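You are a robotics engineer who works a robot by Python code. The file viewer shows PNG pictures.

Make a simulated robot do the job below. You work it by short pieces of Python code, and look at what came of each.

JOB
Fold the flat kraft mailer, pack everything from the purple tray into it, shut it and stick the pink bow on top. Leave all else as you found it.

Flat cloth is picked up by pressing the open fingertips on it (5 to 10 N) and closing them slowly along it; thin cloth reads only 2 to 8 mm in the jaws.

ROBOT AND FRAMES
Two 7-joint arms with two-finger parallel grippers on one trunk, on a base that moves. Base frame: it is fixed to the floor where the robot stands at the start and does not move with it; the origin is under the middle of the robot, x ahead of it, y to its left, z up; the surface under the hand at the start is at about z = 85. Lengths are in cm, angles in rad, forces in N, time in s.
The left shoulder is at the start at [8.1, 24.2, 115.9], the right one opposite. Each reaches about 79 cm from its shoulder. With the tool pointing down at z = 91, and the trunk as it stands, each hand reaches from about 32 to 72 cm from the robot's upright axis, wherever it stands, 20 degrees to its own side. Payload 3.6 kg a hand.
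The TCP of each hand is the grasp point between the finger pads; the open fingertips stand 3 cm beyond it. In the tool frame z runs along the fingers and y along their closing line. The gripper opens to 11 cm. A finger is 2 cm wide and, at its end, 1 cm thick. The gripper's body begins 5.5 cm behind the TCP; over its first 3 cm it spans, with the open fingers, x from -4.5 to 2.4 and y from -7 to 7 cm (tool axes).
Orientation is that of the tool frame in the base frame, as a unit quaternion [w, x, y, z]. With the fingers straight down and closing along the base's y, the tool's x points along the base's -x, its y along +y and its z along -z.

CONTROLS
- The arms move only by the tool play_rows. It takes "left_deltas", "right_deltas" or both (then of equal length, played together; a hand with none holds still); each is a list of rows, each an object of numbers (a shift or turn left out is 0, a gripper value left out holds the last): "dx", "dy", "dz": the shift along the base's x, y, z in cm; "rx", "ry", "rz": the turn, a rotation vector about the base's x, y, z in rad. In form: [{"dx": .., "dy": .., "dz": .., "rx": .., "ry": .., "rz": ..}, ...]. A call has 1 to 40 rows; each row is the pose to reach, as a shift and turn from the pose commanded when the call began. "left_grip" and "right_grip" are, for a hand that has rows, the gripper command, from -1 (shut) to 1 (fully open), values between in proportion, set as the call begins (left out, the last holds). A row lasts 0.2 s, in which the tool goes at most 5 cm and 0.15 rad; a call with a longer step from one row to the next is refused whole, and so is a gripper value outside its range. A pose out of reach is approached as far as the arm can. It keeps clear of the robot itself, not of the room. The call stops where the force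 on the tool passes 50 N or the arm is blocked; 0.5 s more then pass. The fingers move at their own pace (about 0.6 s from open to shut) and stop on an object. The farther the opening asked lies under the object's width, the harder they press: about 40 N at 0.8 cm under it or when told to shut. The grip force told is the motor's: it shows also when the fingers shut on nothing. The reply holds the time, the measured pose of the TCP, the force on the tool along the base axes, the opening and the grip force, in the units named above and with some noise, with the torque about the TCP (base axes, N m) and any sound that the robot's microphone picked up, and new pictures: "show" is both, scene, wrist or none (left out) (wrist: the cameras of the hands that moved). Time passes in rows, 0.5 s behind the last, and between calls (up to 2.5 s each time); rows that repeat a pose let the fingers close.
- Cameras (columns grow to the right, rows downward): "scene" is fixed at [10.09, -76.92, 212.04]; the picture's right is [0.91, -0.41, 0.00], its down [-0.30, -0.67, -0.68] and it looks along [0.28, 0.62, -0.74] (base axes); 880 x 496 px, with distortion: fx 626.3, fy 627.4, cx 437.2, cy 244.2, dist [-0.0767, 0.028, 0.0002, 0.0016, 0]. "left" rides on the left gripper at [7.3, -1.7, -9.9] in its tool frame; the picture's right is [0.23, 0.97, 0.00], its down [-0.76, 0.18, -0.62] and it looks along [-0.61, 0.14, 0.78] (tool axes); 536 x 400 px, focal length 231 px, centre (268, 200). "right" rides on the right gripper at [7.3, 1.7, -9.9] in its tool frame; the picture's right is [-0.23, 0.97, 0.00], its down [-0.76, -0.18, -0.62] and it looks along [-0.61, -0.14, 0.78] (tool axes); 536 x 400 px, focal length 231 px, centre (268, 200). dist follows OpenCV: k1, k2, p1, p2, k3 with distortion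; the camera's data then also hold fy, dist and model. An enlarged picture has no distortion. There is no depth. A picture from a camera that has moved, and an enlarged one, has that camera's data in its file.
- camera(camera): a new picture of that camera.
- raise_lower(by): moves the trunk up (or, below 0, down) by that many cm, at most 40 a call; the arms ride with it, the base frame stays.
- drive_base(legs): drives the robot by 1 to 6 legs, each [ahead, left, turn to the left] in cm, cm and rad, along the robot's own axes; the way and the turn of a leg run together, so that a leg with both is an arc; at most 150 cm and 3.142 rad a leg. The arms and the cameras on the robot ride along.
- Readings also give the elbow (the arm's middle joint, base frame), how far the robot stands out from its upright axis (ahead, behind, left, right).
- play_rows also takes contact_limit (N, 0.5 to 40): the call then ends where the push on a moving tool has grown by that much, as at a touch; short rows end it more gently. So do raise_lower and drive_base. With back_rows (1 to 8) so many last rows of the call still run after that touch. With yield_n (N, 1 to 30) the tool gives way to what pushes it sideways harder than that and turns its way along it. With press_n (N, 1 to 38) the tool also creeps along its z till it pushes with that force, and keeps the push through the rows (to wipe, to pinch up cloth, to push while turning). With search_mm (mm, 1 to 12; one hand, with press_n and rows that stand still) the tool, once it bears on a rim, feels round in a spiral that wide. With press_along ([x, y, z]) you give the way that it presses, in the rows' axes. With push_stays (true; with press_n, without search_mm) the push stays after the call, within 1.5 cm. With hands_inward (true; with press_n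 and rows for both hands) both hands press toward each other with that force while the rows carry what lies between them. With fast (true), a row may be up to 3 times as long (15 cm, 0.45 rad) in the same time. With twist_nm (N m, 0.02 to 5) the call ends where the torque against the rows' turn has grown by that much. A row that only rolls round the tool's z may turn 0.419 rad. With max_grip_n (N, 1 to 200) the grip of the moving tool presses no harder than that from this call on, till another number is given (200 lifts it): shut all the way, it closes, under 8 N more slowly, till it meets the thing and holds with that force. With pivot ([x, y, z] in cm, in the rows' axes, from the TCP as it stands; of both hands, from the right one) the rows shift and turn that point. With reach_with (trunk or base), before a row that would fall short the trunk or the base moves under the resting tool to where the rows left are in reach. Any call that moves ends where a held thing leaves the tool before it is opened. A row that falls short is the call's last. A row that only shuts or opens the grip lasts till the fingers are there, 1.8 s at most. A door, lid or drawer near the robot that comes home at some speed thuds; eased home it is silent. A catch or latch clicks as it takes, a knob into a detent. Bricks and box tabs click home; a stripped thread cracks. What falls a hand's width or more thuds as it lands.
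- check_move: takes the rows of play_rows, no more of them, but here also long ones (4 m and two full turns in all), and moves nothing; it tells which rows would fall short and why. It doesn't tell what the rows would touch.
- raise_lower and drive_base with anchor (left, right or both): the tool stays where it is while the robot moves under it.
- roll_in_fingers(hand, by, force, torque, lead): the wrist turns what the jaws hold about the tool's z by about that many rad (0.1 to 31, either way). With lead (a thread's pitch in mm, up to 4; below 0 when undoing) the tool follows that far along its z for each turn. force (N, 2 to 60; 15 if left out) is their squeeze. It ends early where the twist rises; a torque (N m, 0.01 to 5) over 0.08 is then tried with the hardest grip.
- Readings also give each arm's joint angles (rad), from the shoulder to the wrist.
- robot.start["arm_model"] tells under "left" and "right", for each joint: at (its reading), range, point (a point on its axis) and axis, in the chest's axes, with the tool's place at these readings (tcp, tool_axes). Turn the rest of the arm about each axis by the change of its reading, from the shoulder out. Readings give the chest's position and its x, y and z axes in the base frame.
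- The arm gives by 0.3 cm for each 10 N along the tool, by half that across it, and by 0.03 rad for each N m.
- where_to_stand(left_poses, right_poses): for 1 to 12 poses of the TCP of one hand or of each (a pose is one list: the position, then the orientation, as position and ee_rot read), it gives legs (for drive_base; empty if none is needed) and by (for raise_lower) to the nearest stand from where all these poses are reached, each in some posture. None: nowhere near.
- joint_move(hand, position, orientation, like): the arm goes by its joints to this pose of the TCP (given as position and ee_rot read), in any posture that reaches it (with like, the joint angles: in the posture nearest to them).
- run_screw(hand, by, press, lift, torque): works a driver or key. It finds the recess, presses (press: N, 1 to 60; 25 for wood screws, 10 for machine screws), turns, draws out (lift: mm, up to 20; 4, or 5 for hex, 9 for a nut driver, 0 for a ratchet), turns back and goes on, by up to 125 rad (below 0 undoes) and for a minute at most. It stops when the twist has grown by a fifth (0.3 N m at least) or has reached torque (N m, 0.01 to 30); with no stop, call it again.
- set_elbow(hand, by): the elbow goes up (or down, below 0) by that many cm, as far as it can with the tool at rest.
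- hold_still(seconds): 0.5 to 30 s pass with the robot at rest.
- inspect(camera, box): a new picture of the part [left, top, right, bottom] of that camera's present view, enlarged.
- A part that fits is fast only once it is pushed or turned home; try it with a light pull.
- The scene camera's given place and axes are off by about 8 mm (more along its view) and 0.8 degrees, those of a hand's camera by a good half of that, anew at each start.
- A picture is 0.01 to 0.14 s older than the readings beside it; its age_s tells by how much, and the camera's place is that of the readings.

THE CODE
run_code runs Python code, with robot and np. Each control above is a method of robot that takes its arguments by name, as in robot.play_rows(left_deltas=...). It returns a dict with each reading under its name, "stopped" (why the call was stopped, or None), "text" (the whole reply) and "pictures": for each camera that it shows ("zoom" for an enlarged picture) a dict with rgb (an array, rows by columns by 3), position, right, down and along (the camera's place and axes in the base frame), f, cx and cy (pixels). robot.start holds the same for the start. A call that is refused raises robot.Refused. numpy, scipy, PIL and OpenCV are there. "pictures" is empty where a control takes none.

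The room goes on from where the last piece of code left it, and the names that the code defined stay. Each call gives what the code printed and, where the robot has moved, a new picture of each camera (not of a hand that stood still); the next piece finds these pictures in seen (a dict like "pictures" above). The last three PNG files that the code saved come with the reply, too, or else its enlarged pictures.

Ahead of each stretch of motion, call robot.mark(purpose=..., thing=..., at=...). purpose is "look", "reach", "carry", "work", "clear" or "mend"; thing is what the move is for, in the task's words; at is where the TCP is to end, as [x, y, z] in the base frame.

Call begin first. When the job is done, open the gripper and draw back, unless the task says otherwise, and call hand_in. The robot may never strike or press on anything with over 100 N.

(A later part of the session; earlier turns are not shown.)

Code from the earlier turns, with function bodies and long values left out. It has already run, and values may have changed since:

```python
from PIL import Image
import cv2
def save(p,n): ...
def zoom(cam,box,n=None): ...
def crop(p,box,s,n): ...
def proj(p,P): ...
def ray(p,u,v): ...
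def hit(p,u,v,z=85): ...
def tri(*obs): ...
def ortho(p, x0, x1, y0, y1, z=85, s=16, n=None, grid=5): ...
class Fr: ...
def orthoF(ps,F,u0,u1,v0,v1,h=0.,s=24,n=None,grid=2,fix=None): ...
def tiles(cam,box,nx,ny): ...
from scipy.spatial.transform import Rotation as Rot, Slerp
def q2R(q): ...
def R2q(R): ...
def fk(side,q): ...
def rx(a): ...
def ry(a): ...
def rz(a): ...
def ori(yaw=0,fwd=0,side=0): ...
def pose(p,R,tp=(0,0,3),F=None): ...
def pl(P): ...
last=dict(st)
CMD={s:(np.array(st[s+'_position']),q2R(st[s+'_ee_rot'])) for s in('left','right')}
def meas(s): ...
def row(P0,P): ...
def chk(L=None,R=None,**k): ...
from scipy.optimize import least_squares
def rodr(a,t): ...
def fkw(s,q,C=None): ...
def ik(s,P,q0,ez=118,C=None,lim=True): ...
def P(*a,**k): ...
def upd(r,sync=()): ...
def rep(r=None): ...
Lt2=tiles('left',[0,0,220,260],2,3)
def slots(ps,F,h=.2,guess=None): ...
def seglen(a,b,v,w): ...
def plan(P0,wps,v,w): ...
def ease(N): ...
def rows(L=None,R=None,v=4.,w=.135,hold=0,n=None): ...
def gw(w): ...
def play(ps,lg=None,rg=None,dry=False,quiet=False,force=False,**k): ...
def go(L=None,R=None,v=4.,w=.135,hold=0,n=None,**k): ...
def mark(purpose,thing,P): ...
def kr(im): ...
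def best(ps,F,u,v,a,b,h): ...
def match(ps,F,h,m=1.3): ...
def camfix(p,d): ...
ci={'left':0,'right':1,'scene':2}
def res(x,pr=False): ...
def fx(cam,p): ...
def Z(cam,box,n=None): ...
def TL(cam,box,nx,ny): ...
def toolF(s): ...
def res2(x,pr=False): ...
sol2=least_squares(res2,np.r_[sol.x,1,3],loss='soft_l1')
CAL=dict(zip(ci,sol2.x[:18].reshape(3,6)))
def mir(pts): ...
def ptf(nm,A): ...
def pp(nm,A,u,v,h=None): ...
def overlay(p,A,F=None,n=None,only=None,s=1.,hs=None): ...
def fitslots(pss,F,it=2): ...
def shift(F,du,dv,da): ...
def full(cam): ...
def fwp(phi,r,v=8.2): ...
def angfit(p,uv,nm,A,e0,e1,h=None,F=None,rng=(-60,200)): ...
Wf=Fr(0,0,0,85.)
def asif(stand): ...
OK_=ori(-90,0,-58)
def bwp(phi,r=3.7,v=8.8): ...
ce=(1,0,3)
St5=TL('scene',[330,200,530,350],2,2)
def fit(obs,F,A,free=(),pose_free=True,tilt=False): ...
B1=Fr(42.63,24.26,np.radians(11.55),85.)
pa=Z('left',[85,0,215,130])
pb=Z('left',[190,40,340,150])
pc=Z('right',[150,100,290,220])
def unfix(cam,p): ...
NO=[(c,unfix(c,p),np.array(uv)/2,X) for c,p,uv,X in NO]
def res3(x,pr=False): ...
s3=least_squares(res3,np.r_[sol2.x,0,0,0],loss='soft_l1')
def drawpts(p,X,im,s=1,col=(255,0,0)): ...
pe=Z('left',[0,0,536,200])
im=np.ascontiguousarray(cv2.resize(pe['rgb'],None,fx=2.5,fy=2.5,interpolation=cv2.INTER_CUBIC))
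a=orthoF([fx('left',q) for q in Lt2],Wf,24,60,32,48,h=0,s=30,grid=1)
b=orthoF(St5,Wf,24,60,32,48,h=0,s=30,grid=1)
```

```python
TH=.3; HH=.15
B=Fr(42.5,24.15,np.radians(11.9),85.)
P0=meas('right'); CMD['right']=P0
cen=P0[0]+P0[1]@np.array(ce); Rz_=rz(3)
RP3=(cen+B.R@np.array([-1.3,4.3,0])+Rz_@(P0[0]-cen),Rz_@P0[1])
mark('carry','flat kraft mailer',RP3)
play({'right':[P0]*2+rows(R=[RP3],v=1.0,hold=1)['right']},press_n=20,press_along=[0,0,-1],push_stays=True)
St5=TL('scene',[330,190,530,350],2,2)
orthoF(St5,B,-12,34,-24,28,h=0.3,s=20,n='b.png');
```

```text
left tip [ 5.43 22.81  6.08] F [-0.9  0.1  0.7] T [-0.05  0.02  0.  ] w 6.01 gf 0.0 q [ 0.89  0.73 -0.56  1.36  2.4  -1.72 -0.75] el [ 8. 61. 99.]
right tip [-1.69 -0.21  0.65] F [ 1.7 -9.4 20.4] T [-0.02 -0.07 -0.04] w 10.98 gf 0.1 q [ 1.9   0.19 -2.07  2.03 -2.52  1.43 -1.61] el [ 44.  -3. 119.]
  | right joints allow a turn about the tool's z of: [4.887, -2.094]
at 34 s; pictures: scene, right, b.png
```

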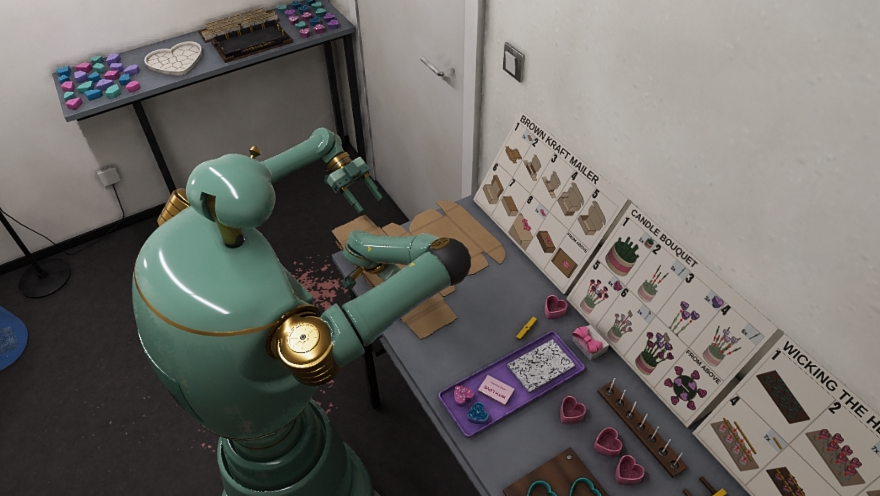

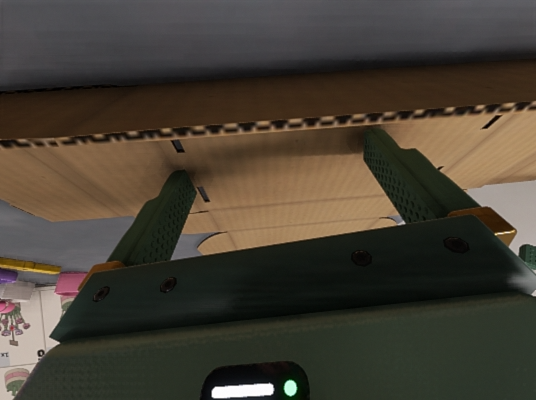

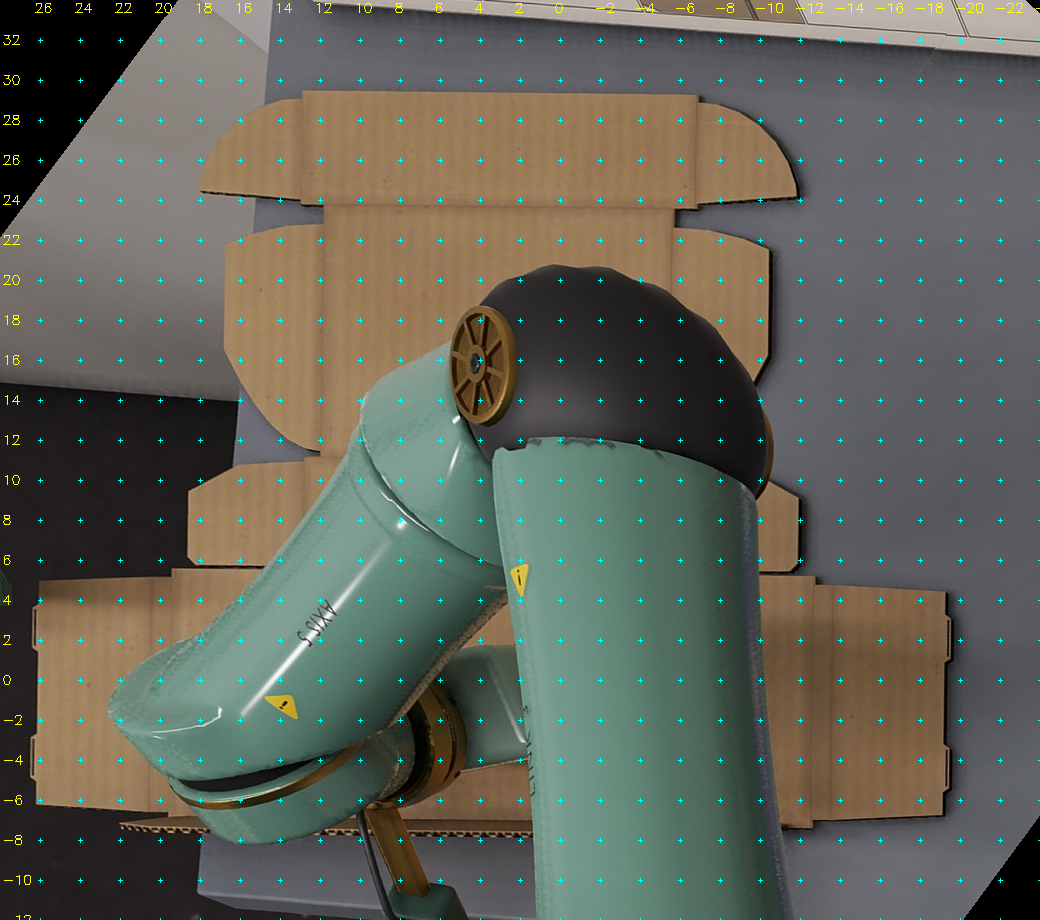

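```python
B=shift(B,-1.05,3.38,-0.45)
mark('work','flat kraft mailer',CMD['right'])
play({'right':[CMD['right']]*3},press_n=31,press_along=[0,0,-1],push_stays=True,quiet=True)
CMD['left']=meas('left')
W=[pose(q,OK_) for q in[(9.3,18.2,3),(9.3,16.8,-.3),(9.3,14.6,-1.75)]]
mark('reach','back wall of the mailer',W[-1]); go(W,v=2.2,lg=0)
overlay(Z('left',[80,0,440,260]),{'F':65},n='a.png',s=2);
```

```text
left tip [ 9.43 14.75 -1.69] F [-0.7 -1.2  0.1] T [-0.   -0.05  0.  ] w 0.0 gf 31.1 q [ 1.01  0.44 -0.64  0.89  2.35 -1.86 -1.01] el [16. 54. 99.]
right tip [-0.62 -3.58  0.64] F [ 1.1 -8.1 30.8] T [-0.11 -0.11 -0.11] w 10.98 gf 0.1 q [ 1.9   0.19 -2.08  2.03 -2.52  1.43 -1.6 ] el [ 44.  -3. 119.]
  | left joints allow a turn about the tool's z of: [2.094, -4.189]
at 37 s; pictures: scene, left, a.png
```

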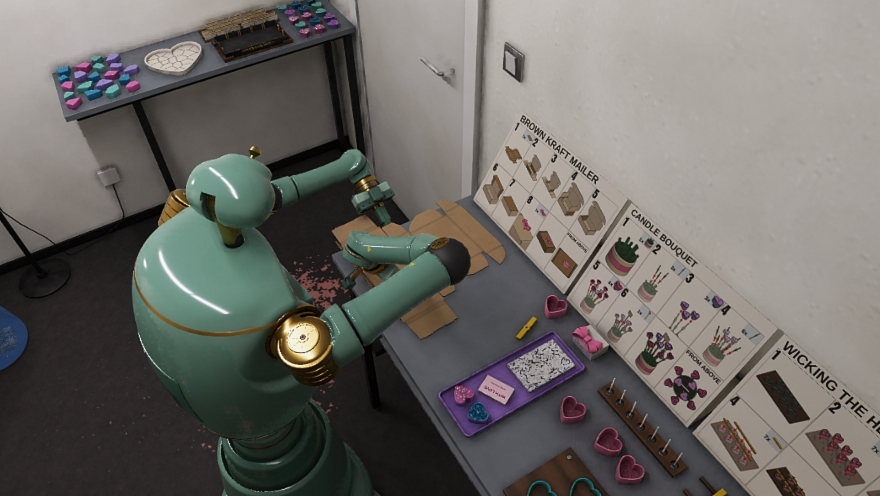

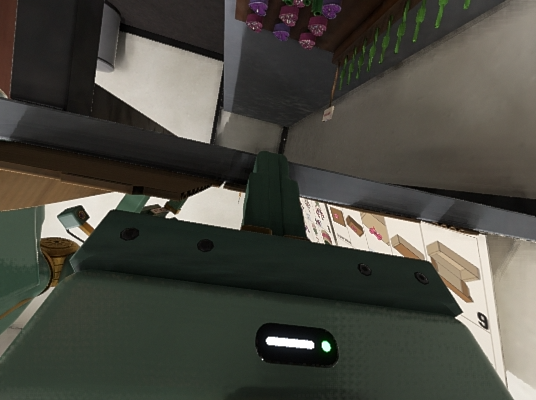

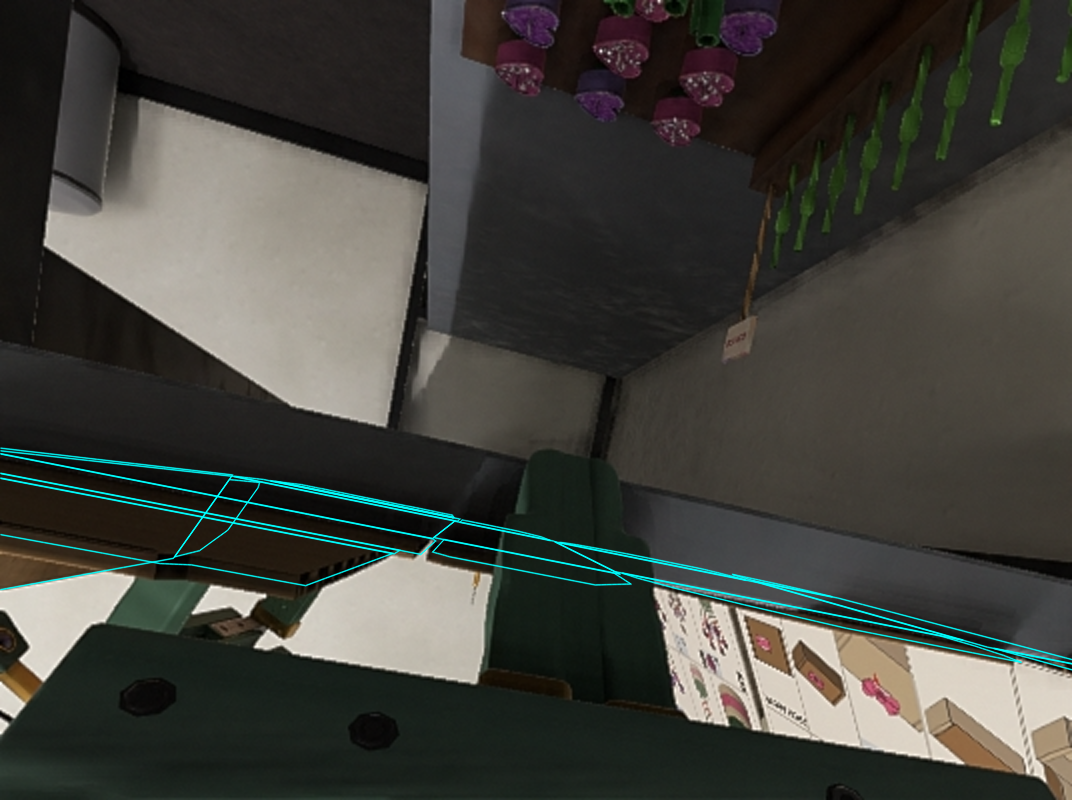

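```python
def bwp(phi,r=3.9,v=8.7):
    a=np.radians(phi); o=.15+.9*abs(np.sin(a))+.85*abs(np.cos(a))
    return (6.19+r*np.cos(a)+o*np.sin(a),v,.15+r*np.sin(a)-o*np.cos(a))
W=[pose(q,OK_) for q in[(9.3,14.3,0),(9.3,14.0,1.2),(9.5,11.5,1.35),(9.9,8.9,1.5),bwp(50),bwp(65),bwp(80),bwp(92)]]
mark('work','back wall of the mailer',W[-1]); go(W,v=1.0,hold=2,contact_limit=14)
overlay(Z('scene',[320,150,530,350]),{'F':65,'K':90},n='a.png',s=1.3);
```

```text
left tip [7.1  8.81 4.12] F [0.3 0.5 0.8] T [0.   0.02 0.01] w 0.0 gf 31.0 q [ 0.96  0.5  -0.66  1.31  2.29 -1.72 -0.74] el [13. 56. 98.]
right tip [-0.62 -3.57  0.64] F [ 1.6 -8.6 30.2] T [-0.1  -0.08 -0.16] w 10.98 gf 0.1 q [ 1.9   0.19 -2.08  2.03 -2.52  1.43 -1.6 ] el [ 44.  -3. 120.]
  | left joints allow a turn about the tool's z of: [2.793, -4.189]
at 42 s; pictures: scene, left, a.png
```

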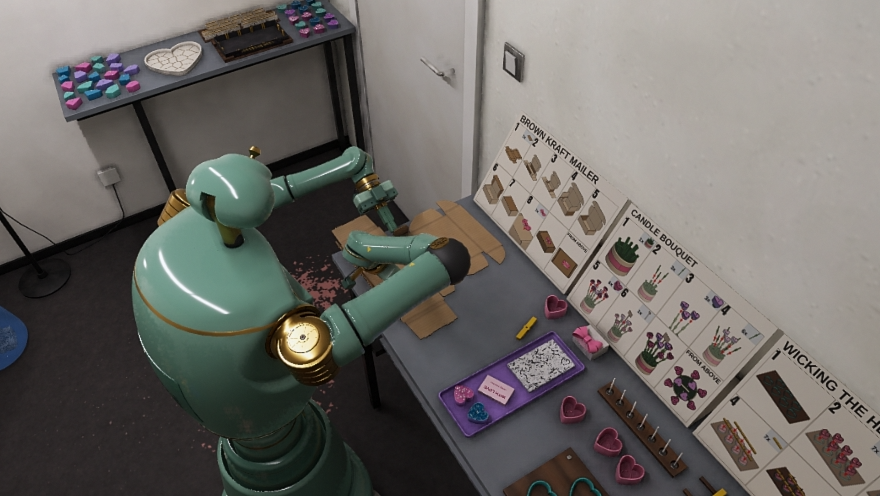

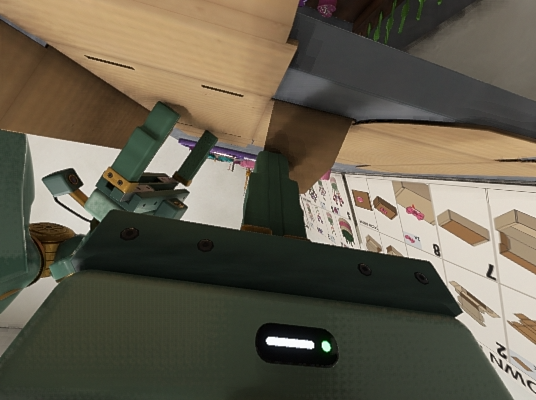

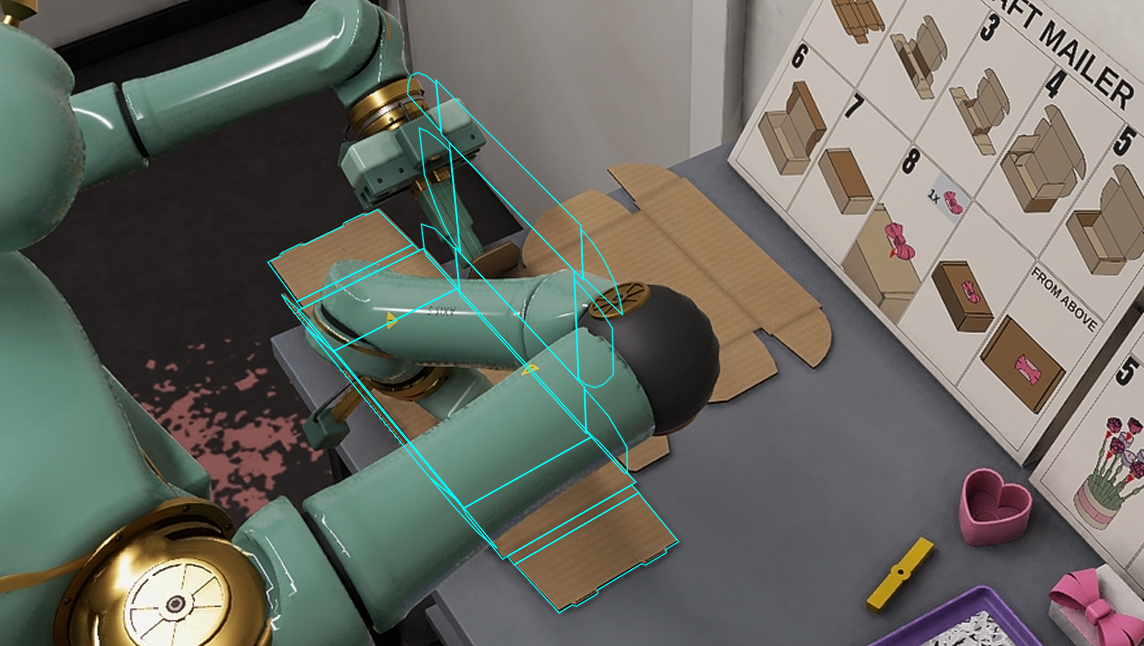

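```python
p=Z('left',[200,60,400,220]); overlay(p,{'F':65,'KEL':105},n='a.png',s=1.6,hs=((0,(0,255,255)),))
ps=Z('scene',[360,205,460,275]); overlay(ps,{'F':65,'KEL':105},n='b.png',s=1.2,only=['KEL','K','WL'])
r0=robot.hold_still(seconds=2); upd(r0); rep(r0)
```

```text
left tip [7.11 8.79 4.11] F [0.2 1.7 0.4] T [ 0.02  0.02 -0.02] w 0.0 gf 31.1 q [ 0.96  0.5  -0.66  1.3   2.29 -1.72 -0.74] el [13. 56. 98.]
right tip [-0.62 -3.56  0.64] F [ 0.7 -7.2 30. ] T [-0.09 -0.14 -0.14] w 10.98 gf 0.1 q [ 1.9   0.19 -2.08  2.03 -2.52  1.43 -1.6 ] el [ 44.  -3. 120.]
at 44 s; pictures: scene, a.png, b.png
```

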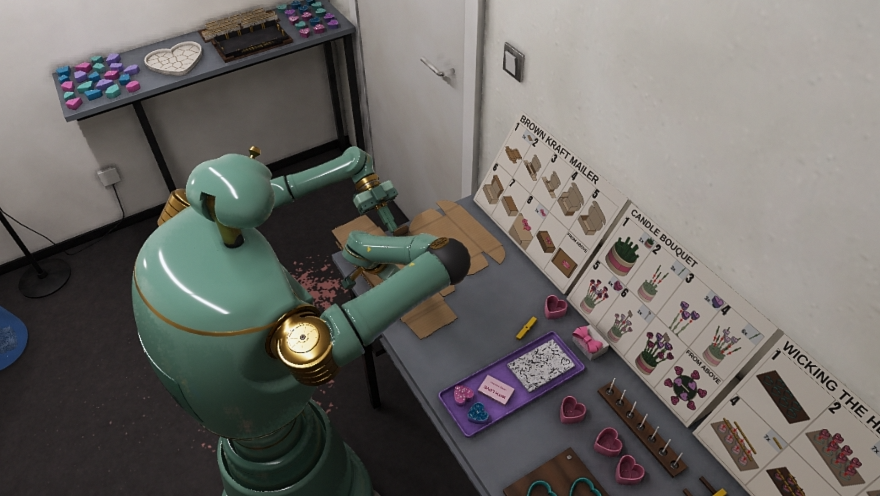

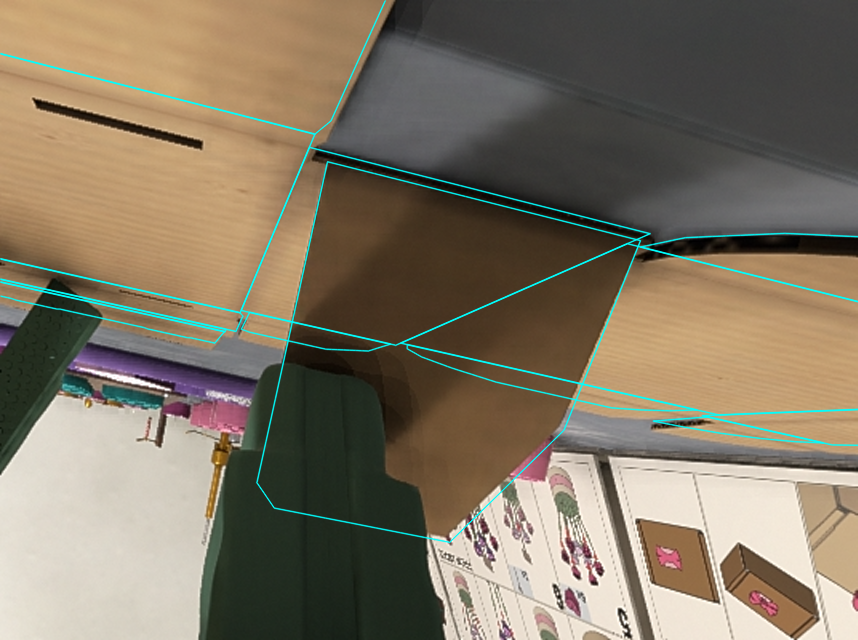

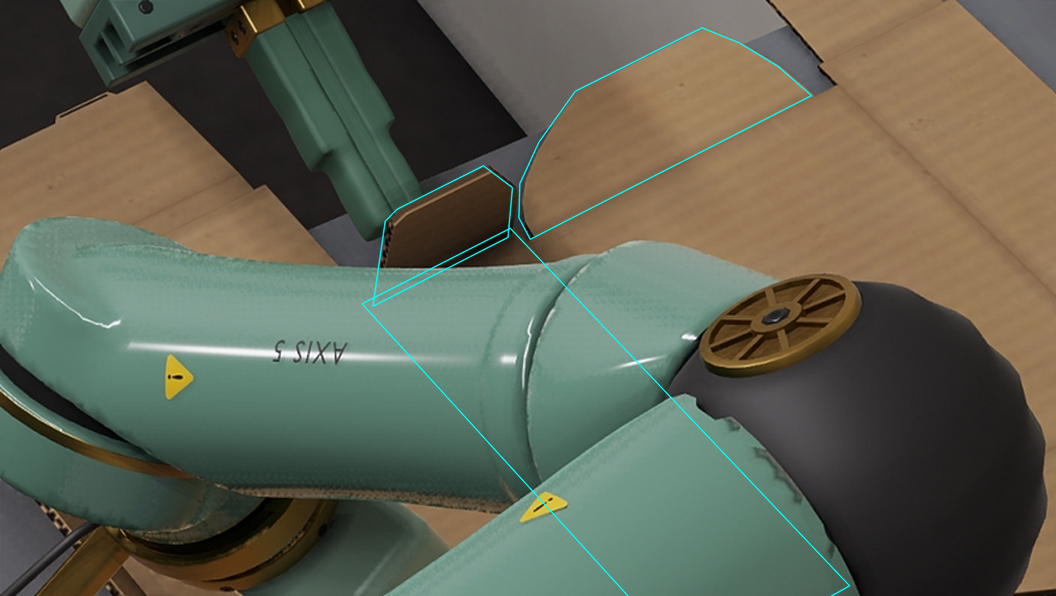

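```python
def touch(R,pt,n,hw=.9,hx=1.):
    # tip centre so that the shut fingertip just touches the plane through pt (normal n points to the finger)
    n=np.array(n,float); n/=np.linalg.norm(n)
    return np.array(pt,float)+n*(abs(R[:,0]@n)*hx+abs(R[:,1]@n)*hw)
OF2=ori(-90,10,-35)
def fw2(phi,r=4.6,v=8.4,R=None):
    R=OF2 if R is None else R; a=np.radians(phi); n=np.array([-np.sin(a),0,-np.cos(a)])
    return pose(touch(R,np.array([-6.19-r*np.cos(a),v,.15+r*np.sin(a)])+.15*n,n),R)
W=[pose((6.5,13,3.6),OK_),pose((4,17.5,4.5),OK_),pose((-3,16,8.5),ori(-90,5,-48)),pose((-10.8,11,8),OF2),pose((-10.5,8.6,4.2),OF2)]
mark('reach','front wall of the mailer',W[-1]); go(W,v=3.0)
ps=Z('scene',[350,200,470,285]); overlay(ps,{'F':65,'KEL':50},n='b.png',s=1.2,only=['KEL','K','WL','FEL'])
overlay(Z('left',[150,0,536,260]),{'F':65,'KEL':50},n='a.png',s=2);
```

```text
left tip [-10.54   8.71   4.15] F [-0.6  0.7  0.1] T [ 0.01  0.02 -0.01] w 0.0 gf 31.2 q [ 0.67  0.94 -0.71  2.37  1.73 -1.52 -0.11] el [ 1. 62. 99.]
right tip [-0.63 -3.55  0.64] F [ 2.4 -8.5 30.5] T [-0.11 -0.15 -0.15] w 10.98 gf 0.1 q [ 1.9   0.19 -2.08  2.03 -2.52  1.43 -1.6 ] el [ 44.  -3. 120.]
  | left joints allow a turn about the tool's z of: [2.967, -3.142]
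at 47 s; pictures: scene, left, b.png, a.png
```

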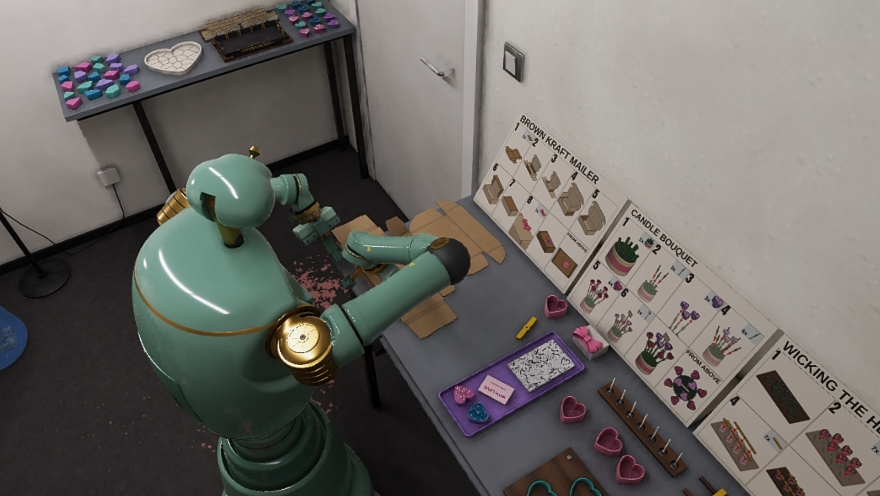

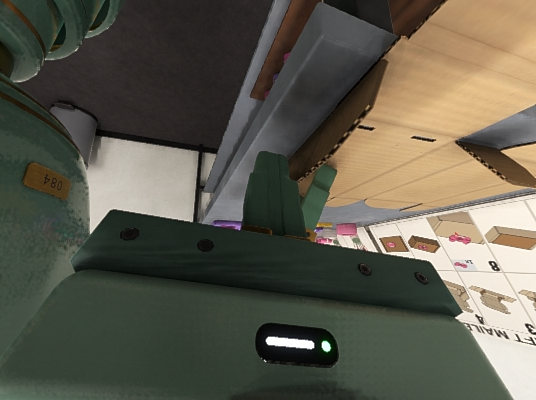

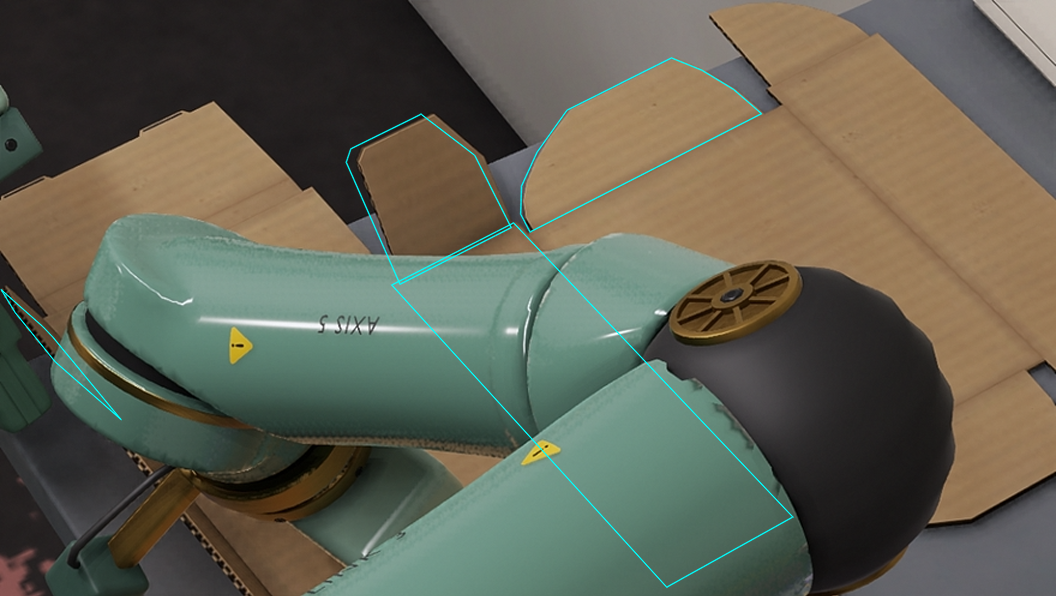

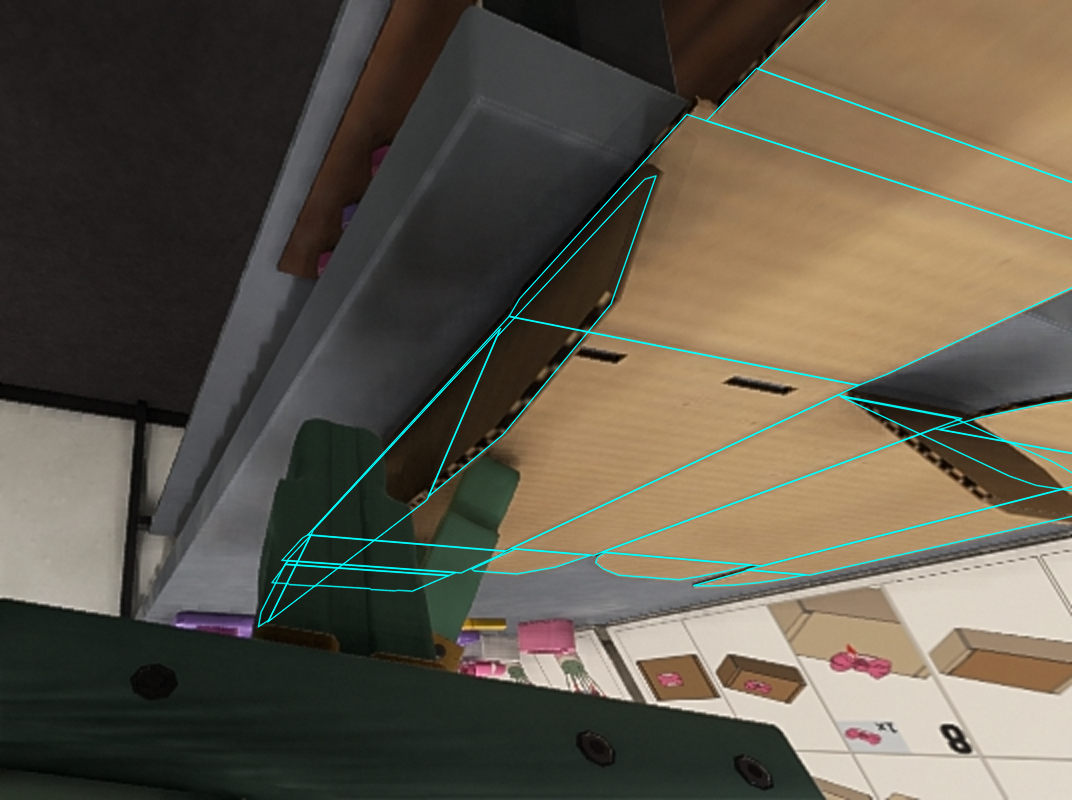

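```python
CMD['right']=meas('right')
RP=pose((1.3,-2.5,0.75),ori(0,2,0))
P0=CMD['right']; mark('reach','flat kraft mailer',RP)
go(R=[(P0[0]+[0,0,1.8],P0[1]),pose((1.3,-2.5,1.6),ori(0,2,0)),RP],v=1.5,quiet=True)
mark('work','flat kraft mailer',RP)
play({'right':[CMD['right']]*4},press_n=28,press_along=[0,0,-1],push_stays=True)
W=[fw2(a) for a in(66,85,100,115,130,142)]
mark('work','front wall of the mailer',W[-1]); go(W,v=1.0,hold=3,contact_limit=16)
overlay(Z('left',[150,0,536,260]),{'F':138,'KEL':57},n='a.png',s=2);
```

```text
left tip [-10.45   8.86   3.99] F [-0.2  0.5  0.6] T [ 0.    0.   -0.02] w 0.0 gf 31.2 q [ 0.67  0.94 -0.71  2.36  1.73 -1.51 -0.11] el [ 1. 62. 99.]
right tip [ 1.34 -2.48  0.33] F [ 0.4 -3.2 28.6] T [-0.28  0.2  -0.02] w 11.0 gf 0.1 q [ 1.81  0.18 -1.93  1.6  -1.95  1.45 -2.02] el [ 44.  -2. 117.]
  | right joints allow a turn about the tool's z of: [5.411, -1.047]
left tip [-3.37  8.38  3.88] F [-7.2  1.4  1. ] T [ 0.03  0.16 -0.08] w 0.0 gf 30.9 q [ 0.83  0.78 -0.77  2.09  1.8  -1.58 -0.2 ] el [ 6. 61. 99.]
right tip [ 1.37 -2.47  0.33] F [ 1.6 -1.1 27.4] T [-0.29  0.18 -0.06] w 11.0 gf 0.1 q [ 1.81  0.18 -1.93  1.6  -1.95  1.44 -2.02] el [ 44.  -2. 117.]
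  | left joints allow a turn about the tool's z of: [2.793, -3.142]
at 54 s; pictures: scene, right, left, a.png
```

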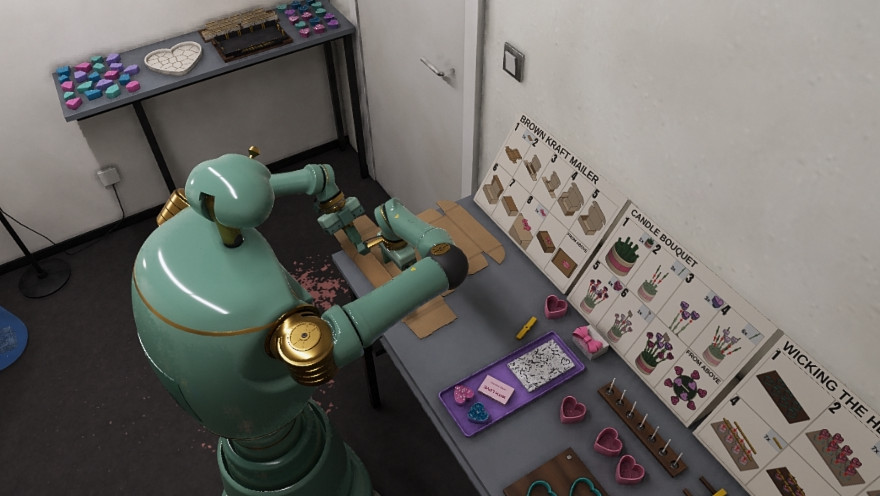

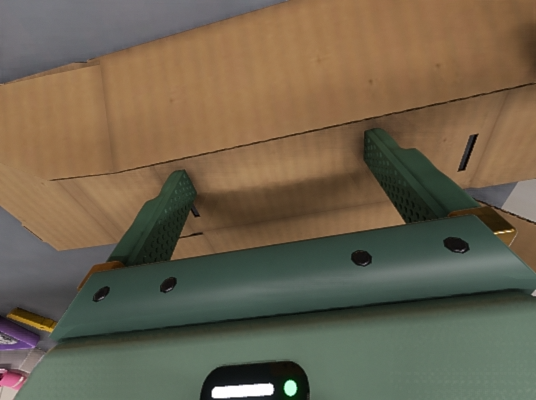

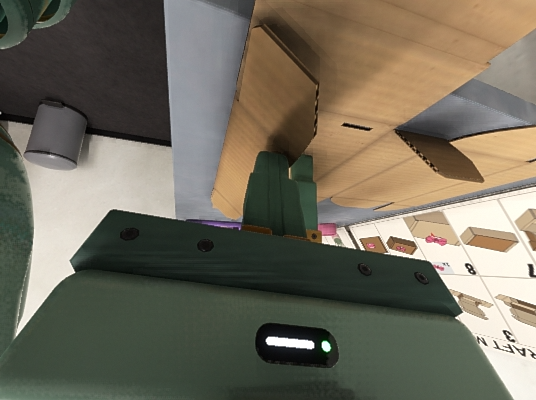

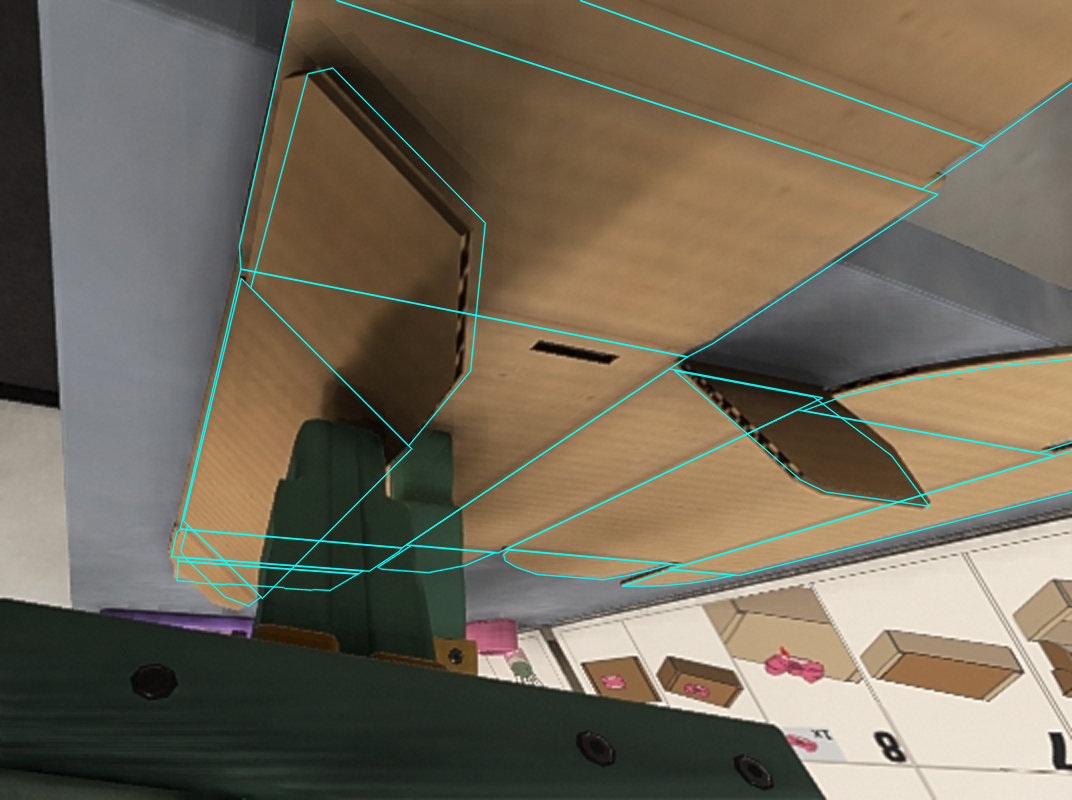

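```python
W=[fw2(150),fw2(158),fw2(165,R=ori(-90,8,-35)),fw2(172,R=ori(-90,6,-35))]
mark('work','front wall of the mailer',W[-1]); go(W,v=0.6,hold=3,contact_limit=18)
overlay(Z('left',[150,0,536,260]),{'F':165,'KEL':57},n='a.png',s=2);
```

```text
STOPPED: stopped in row 3 (right hand): the force on the tool passed its limit at 73 N (the readings are from after the stop); the commanded pose is now the measured one
left tip [-2.77  8.55  3.9 ] F [-1.9  0.8  4. ] T [-0.02  0.01 -0.03] w 0.0 gf 31.3 q [ 0.83  0.78 -0.77  2.08  1.81 -1.58 -0.21] el [ 6. 61. 98.]
right tip [ 1.58 -2.32  0.38] F [1.5 1.5 3. ] T [-0.13 -0.05  0.08] w 10.99 gf 0.2 q [ 1.81  0.18 -1.93  1.6  -1.95  1.45 -2.02] el [ 44.  -2. 117.]
  | left joints allow a turn about the tool's z of: [2.793, -3.316]
  | stops so far: 1, the hardest at 73 N
  | stopped in row 3 (right hand): the force on the tool passed its limit at 73 N (the readings are from after the stop); the commanded pose is now the measured one
at 55 s; hardest force stop 73 N; pictures: scene, left, a.png
```

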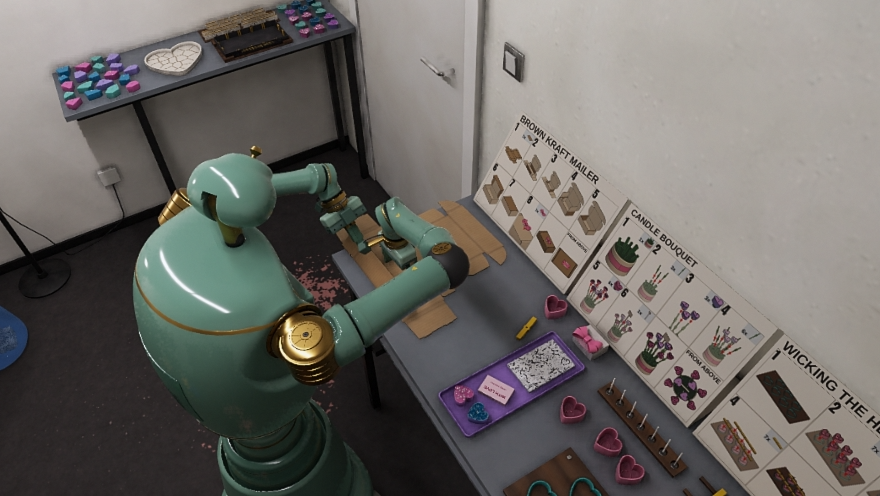

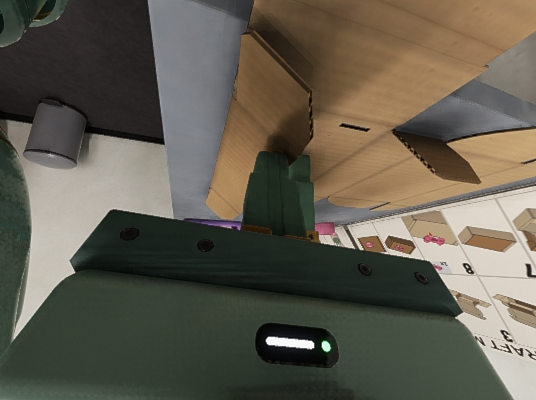

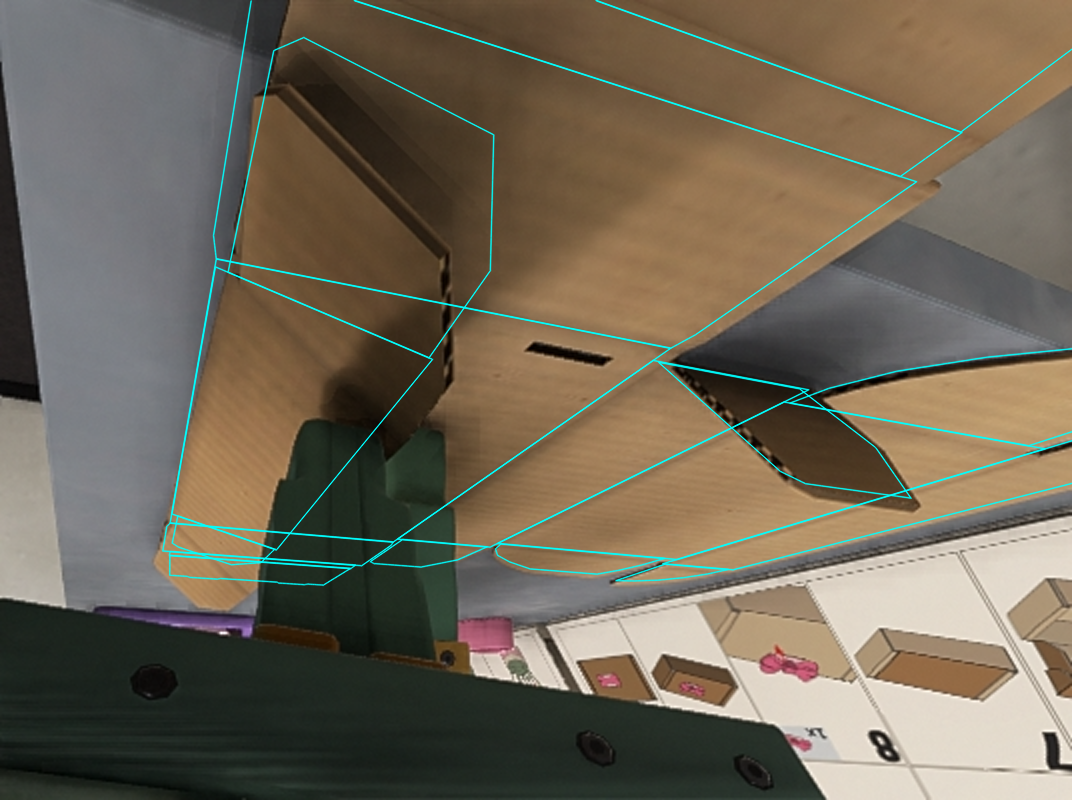

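```python
pa=Z('left',[215,0,375,150]); save(pa,'a0.png'); crop(pa,(0,0,536,400),2,'a.png')
pr_=full('right'); overlay(pr_,{'F':135},n='b.png',s=2)
ps=Z('scene',[320,195,500,345]); overlay(ps,{'F':135,'KEL':57},n='c.png',s=1.3); rep(upd(robot.hold_still(seconds=.5)))
```

```text
left tip [-2.77  8.54  3.91] F [-2.8  0.7  6.3] T [-0.02  0.   -0.03] w 0.0 gf 31.2 q [ 0.83  0.78 -0.77  2.08  1.81 -1.58 -0.21] el [ 6. 61. 98.]
right tip [ 1.56 -2.32  0.38] F [-0.3  0.4  2.9] T [-0.05 -0.03 -0.02] w 11.0 gf 0.2 q [ 1.81  0.18 -1.93  1.6  -1.95  1.45 -2.02] el [ 44.  -2. 117.]
  | stops so far: 1, the hardest at 73 N
at 56 s; pictures: scene, a.png, b.png, c.png
```

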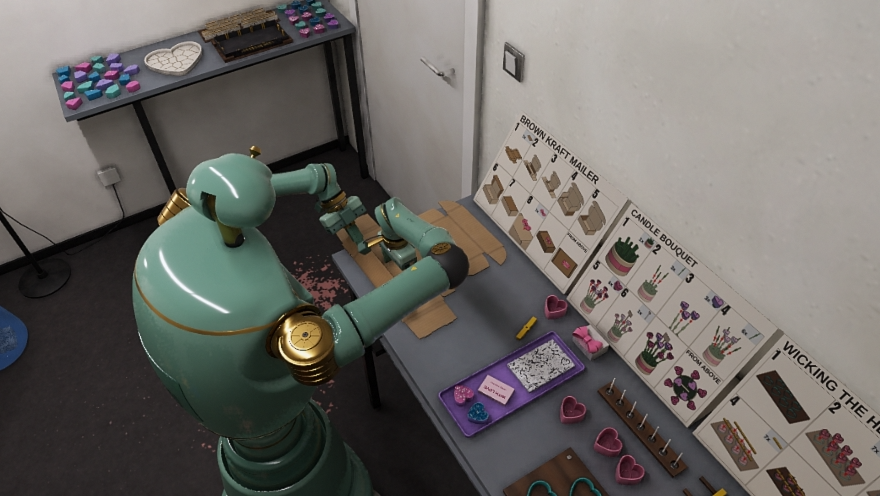

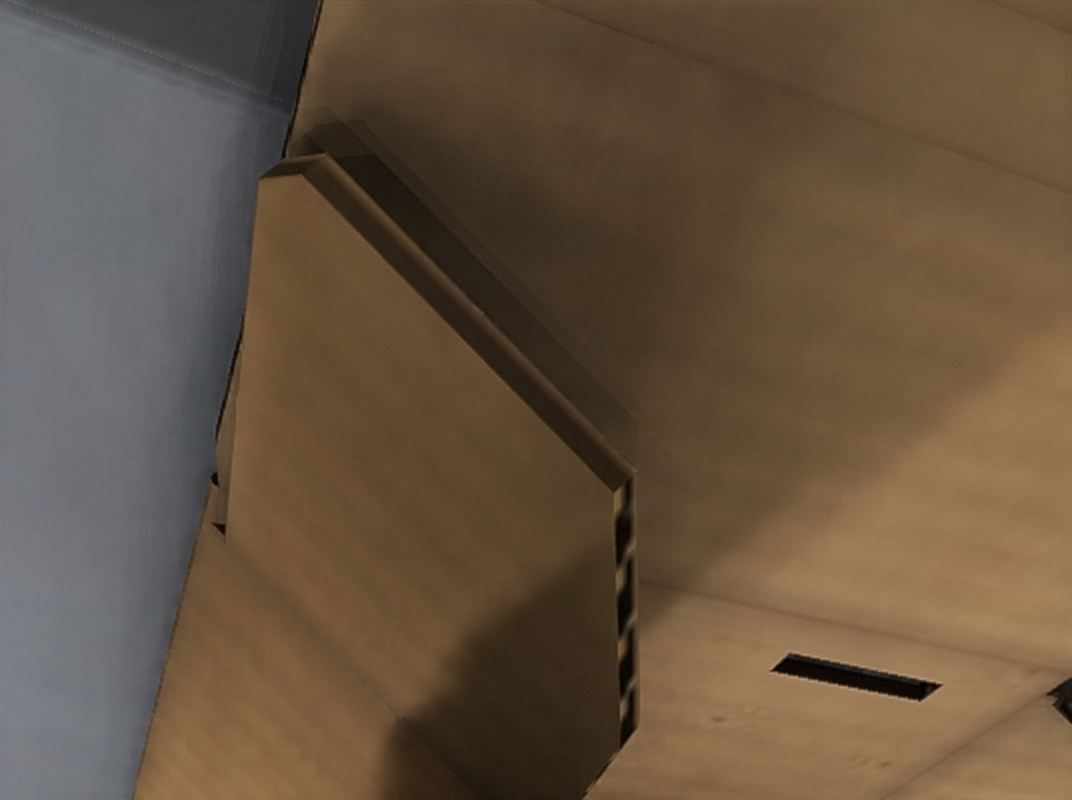

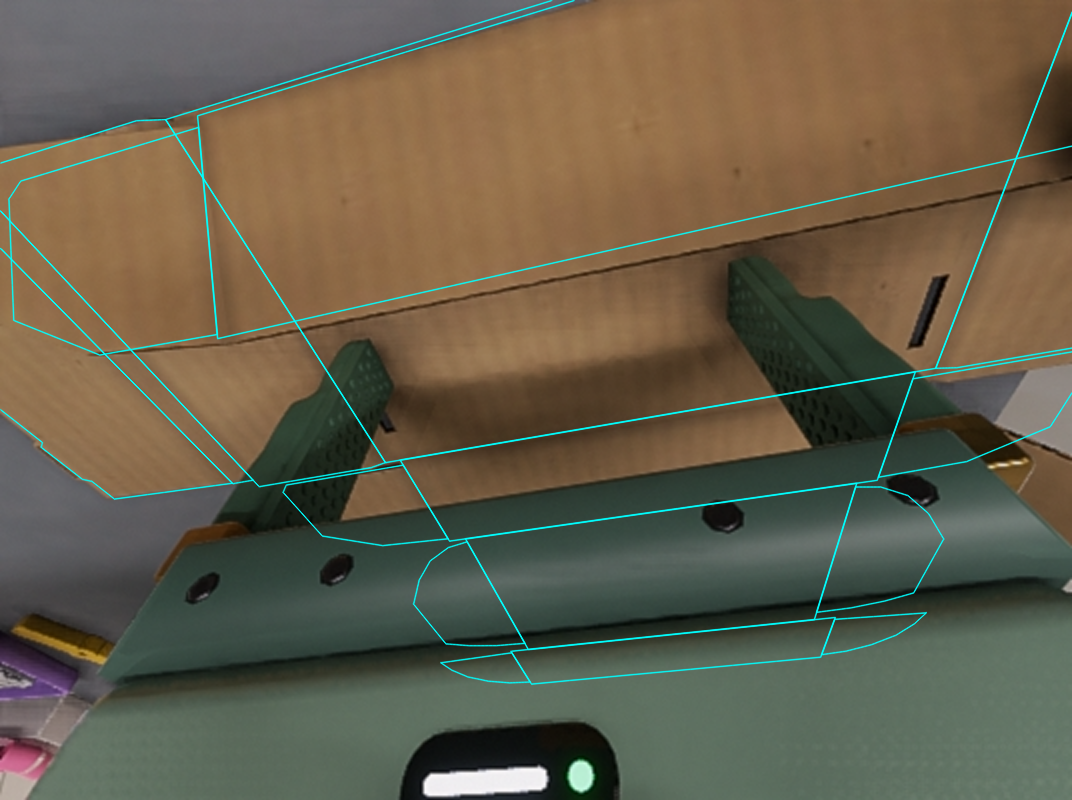

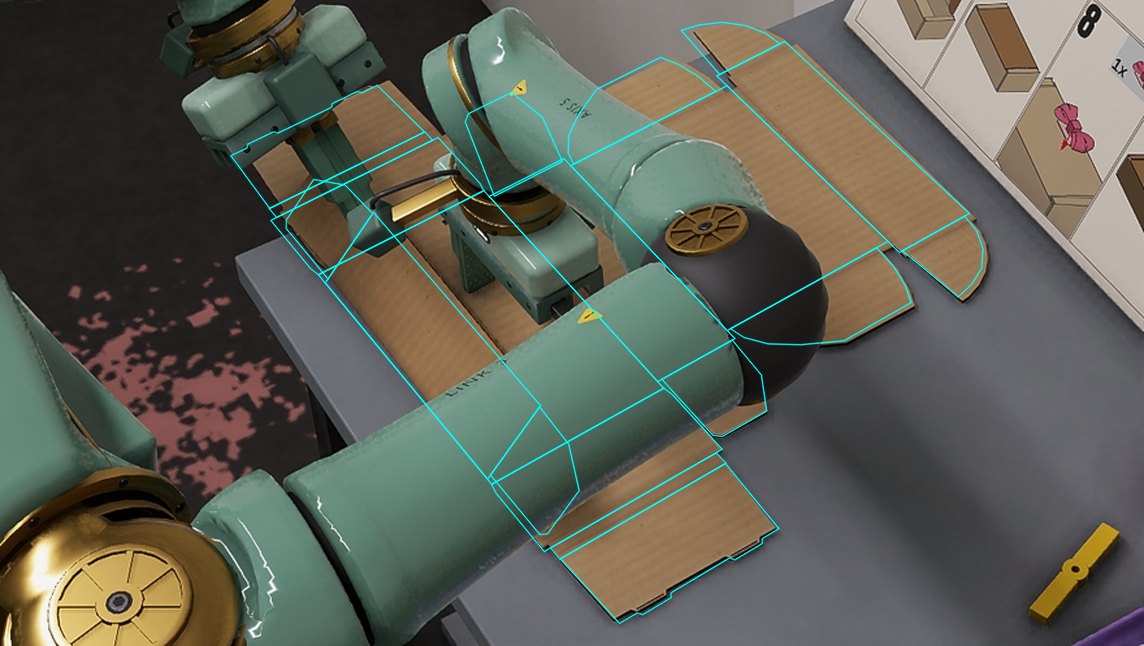

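```python
for t in(2,4,8,15):
    r=upd(robot.hold_still(seconds=t)); print(last['time_s'],(np.array(r['left_contact_force'])@B.R).round(2),r['left_torque'],(np.array(r['right_contact_force'])@B.R).round(2))
```

```text
57.6 [-1.45 -0.11  5.4 ] [-0.07, -0.03, 0.02] [1.45 0.62 2.5 ]
61.6 [-1.9   0.18  6.1 ] [-0.02, -0.03, -0.01] [ 1.73 -0.04  4.1 ]
69.6 [-1.68  0.75  4.8 ] [-0.05, -0.05, 0.02] [1.55 0.09 3.9 ]
84.6 [-2.55 -0.5   6.2 ] [-0.03, -0.03, -0.03] [1.22 0.98 3.6 ]
at 85 s; pictures: scene
```

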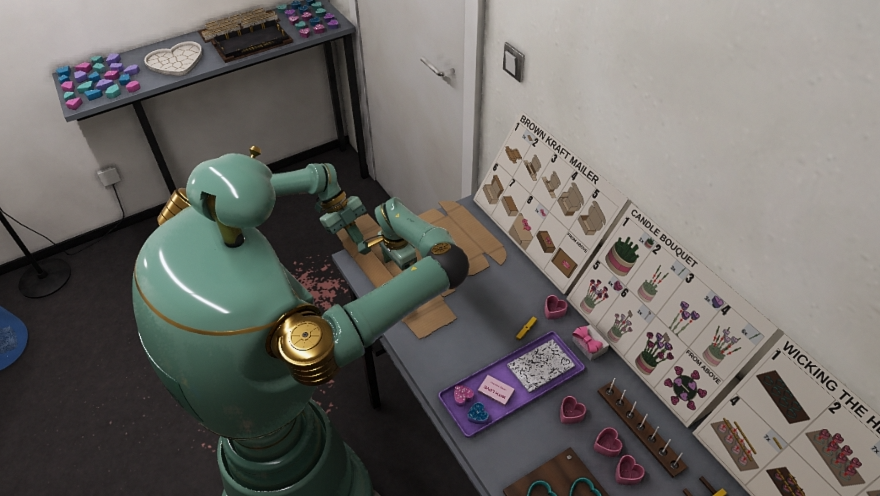

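```python
B=shift(B,0.35,0.1,-1.6)
CMD['left']=meas('left'); CMD['right']=meas('right')
W=[pose((-4.2,8.7,5.2),OF2),pose((-6.6,9.5,5.6),OF2),pose((-9.8,11.5,4.8),OF2),pose((-9.9,13.9,2.6),OF2)]
mark('reach','front left ear of the mailer',W[-1]); go(W,v=1.6,quiet=True)
mark('work','flat kraft mailer',CMD['right'])
play({'right':[CMD['right']]*4},press_n=20,press_along=[0,0,-1],push_stays=True)
pr_=full('right'); overlay(pr_,{'F':70},n='b.png',s=2)
pl_=Z('left',[150,0,536,260]); overlay(pl_,{'F':70,'KEL':55},n='a.png',s=2)
ps=Z('scene',[320,195,500,345]); overlay(ps,{'F':70,'KEL':55},n='c.png',s=1.3);
```

```text
left tip [-10.18  13.61   2.43] F [-1.2  0.   0.8] T [-0.03 -0.   -0.03] w 0.0 gf 30.7 q [ 0.59  1.07 -0.64  2.25  1.84 -1.41 -0.41] el [ -2.  64. 102.]
right tip [ 1.28 -2.39  0.35] F [ 1.  -1.4 22.1] T [-0.15  0.14 -0.02] w 11.0 gf 0.0 q [ 1.81  0.18 -1.93  1.6  -1.95  1.45 -2.02] el [ 44.  -2. 117.]
  | right joints allow a turn about the tool's z of: [5.411, -1.047]
  | stops so far: 1, the hardest at 73 N
at 88 s; pictures: scene, left, b.png, a.png, c.png
```

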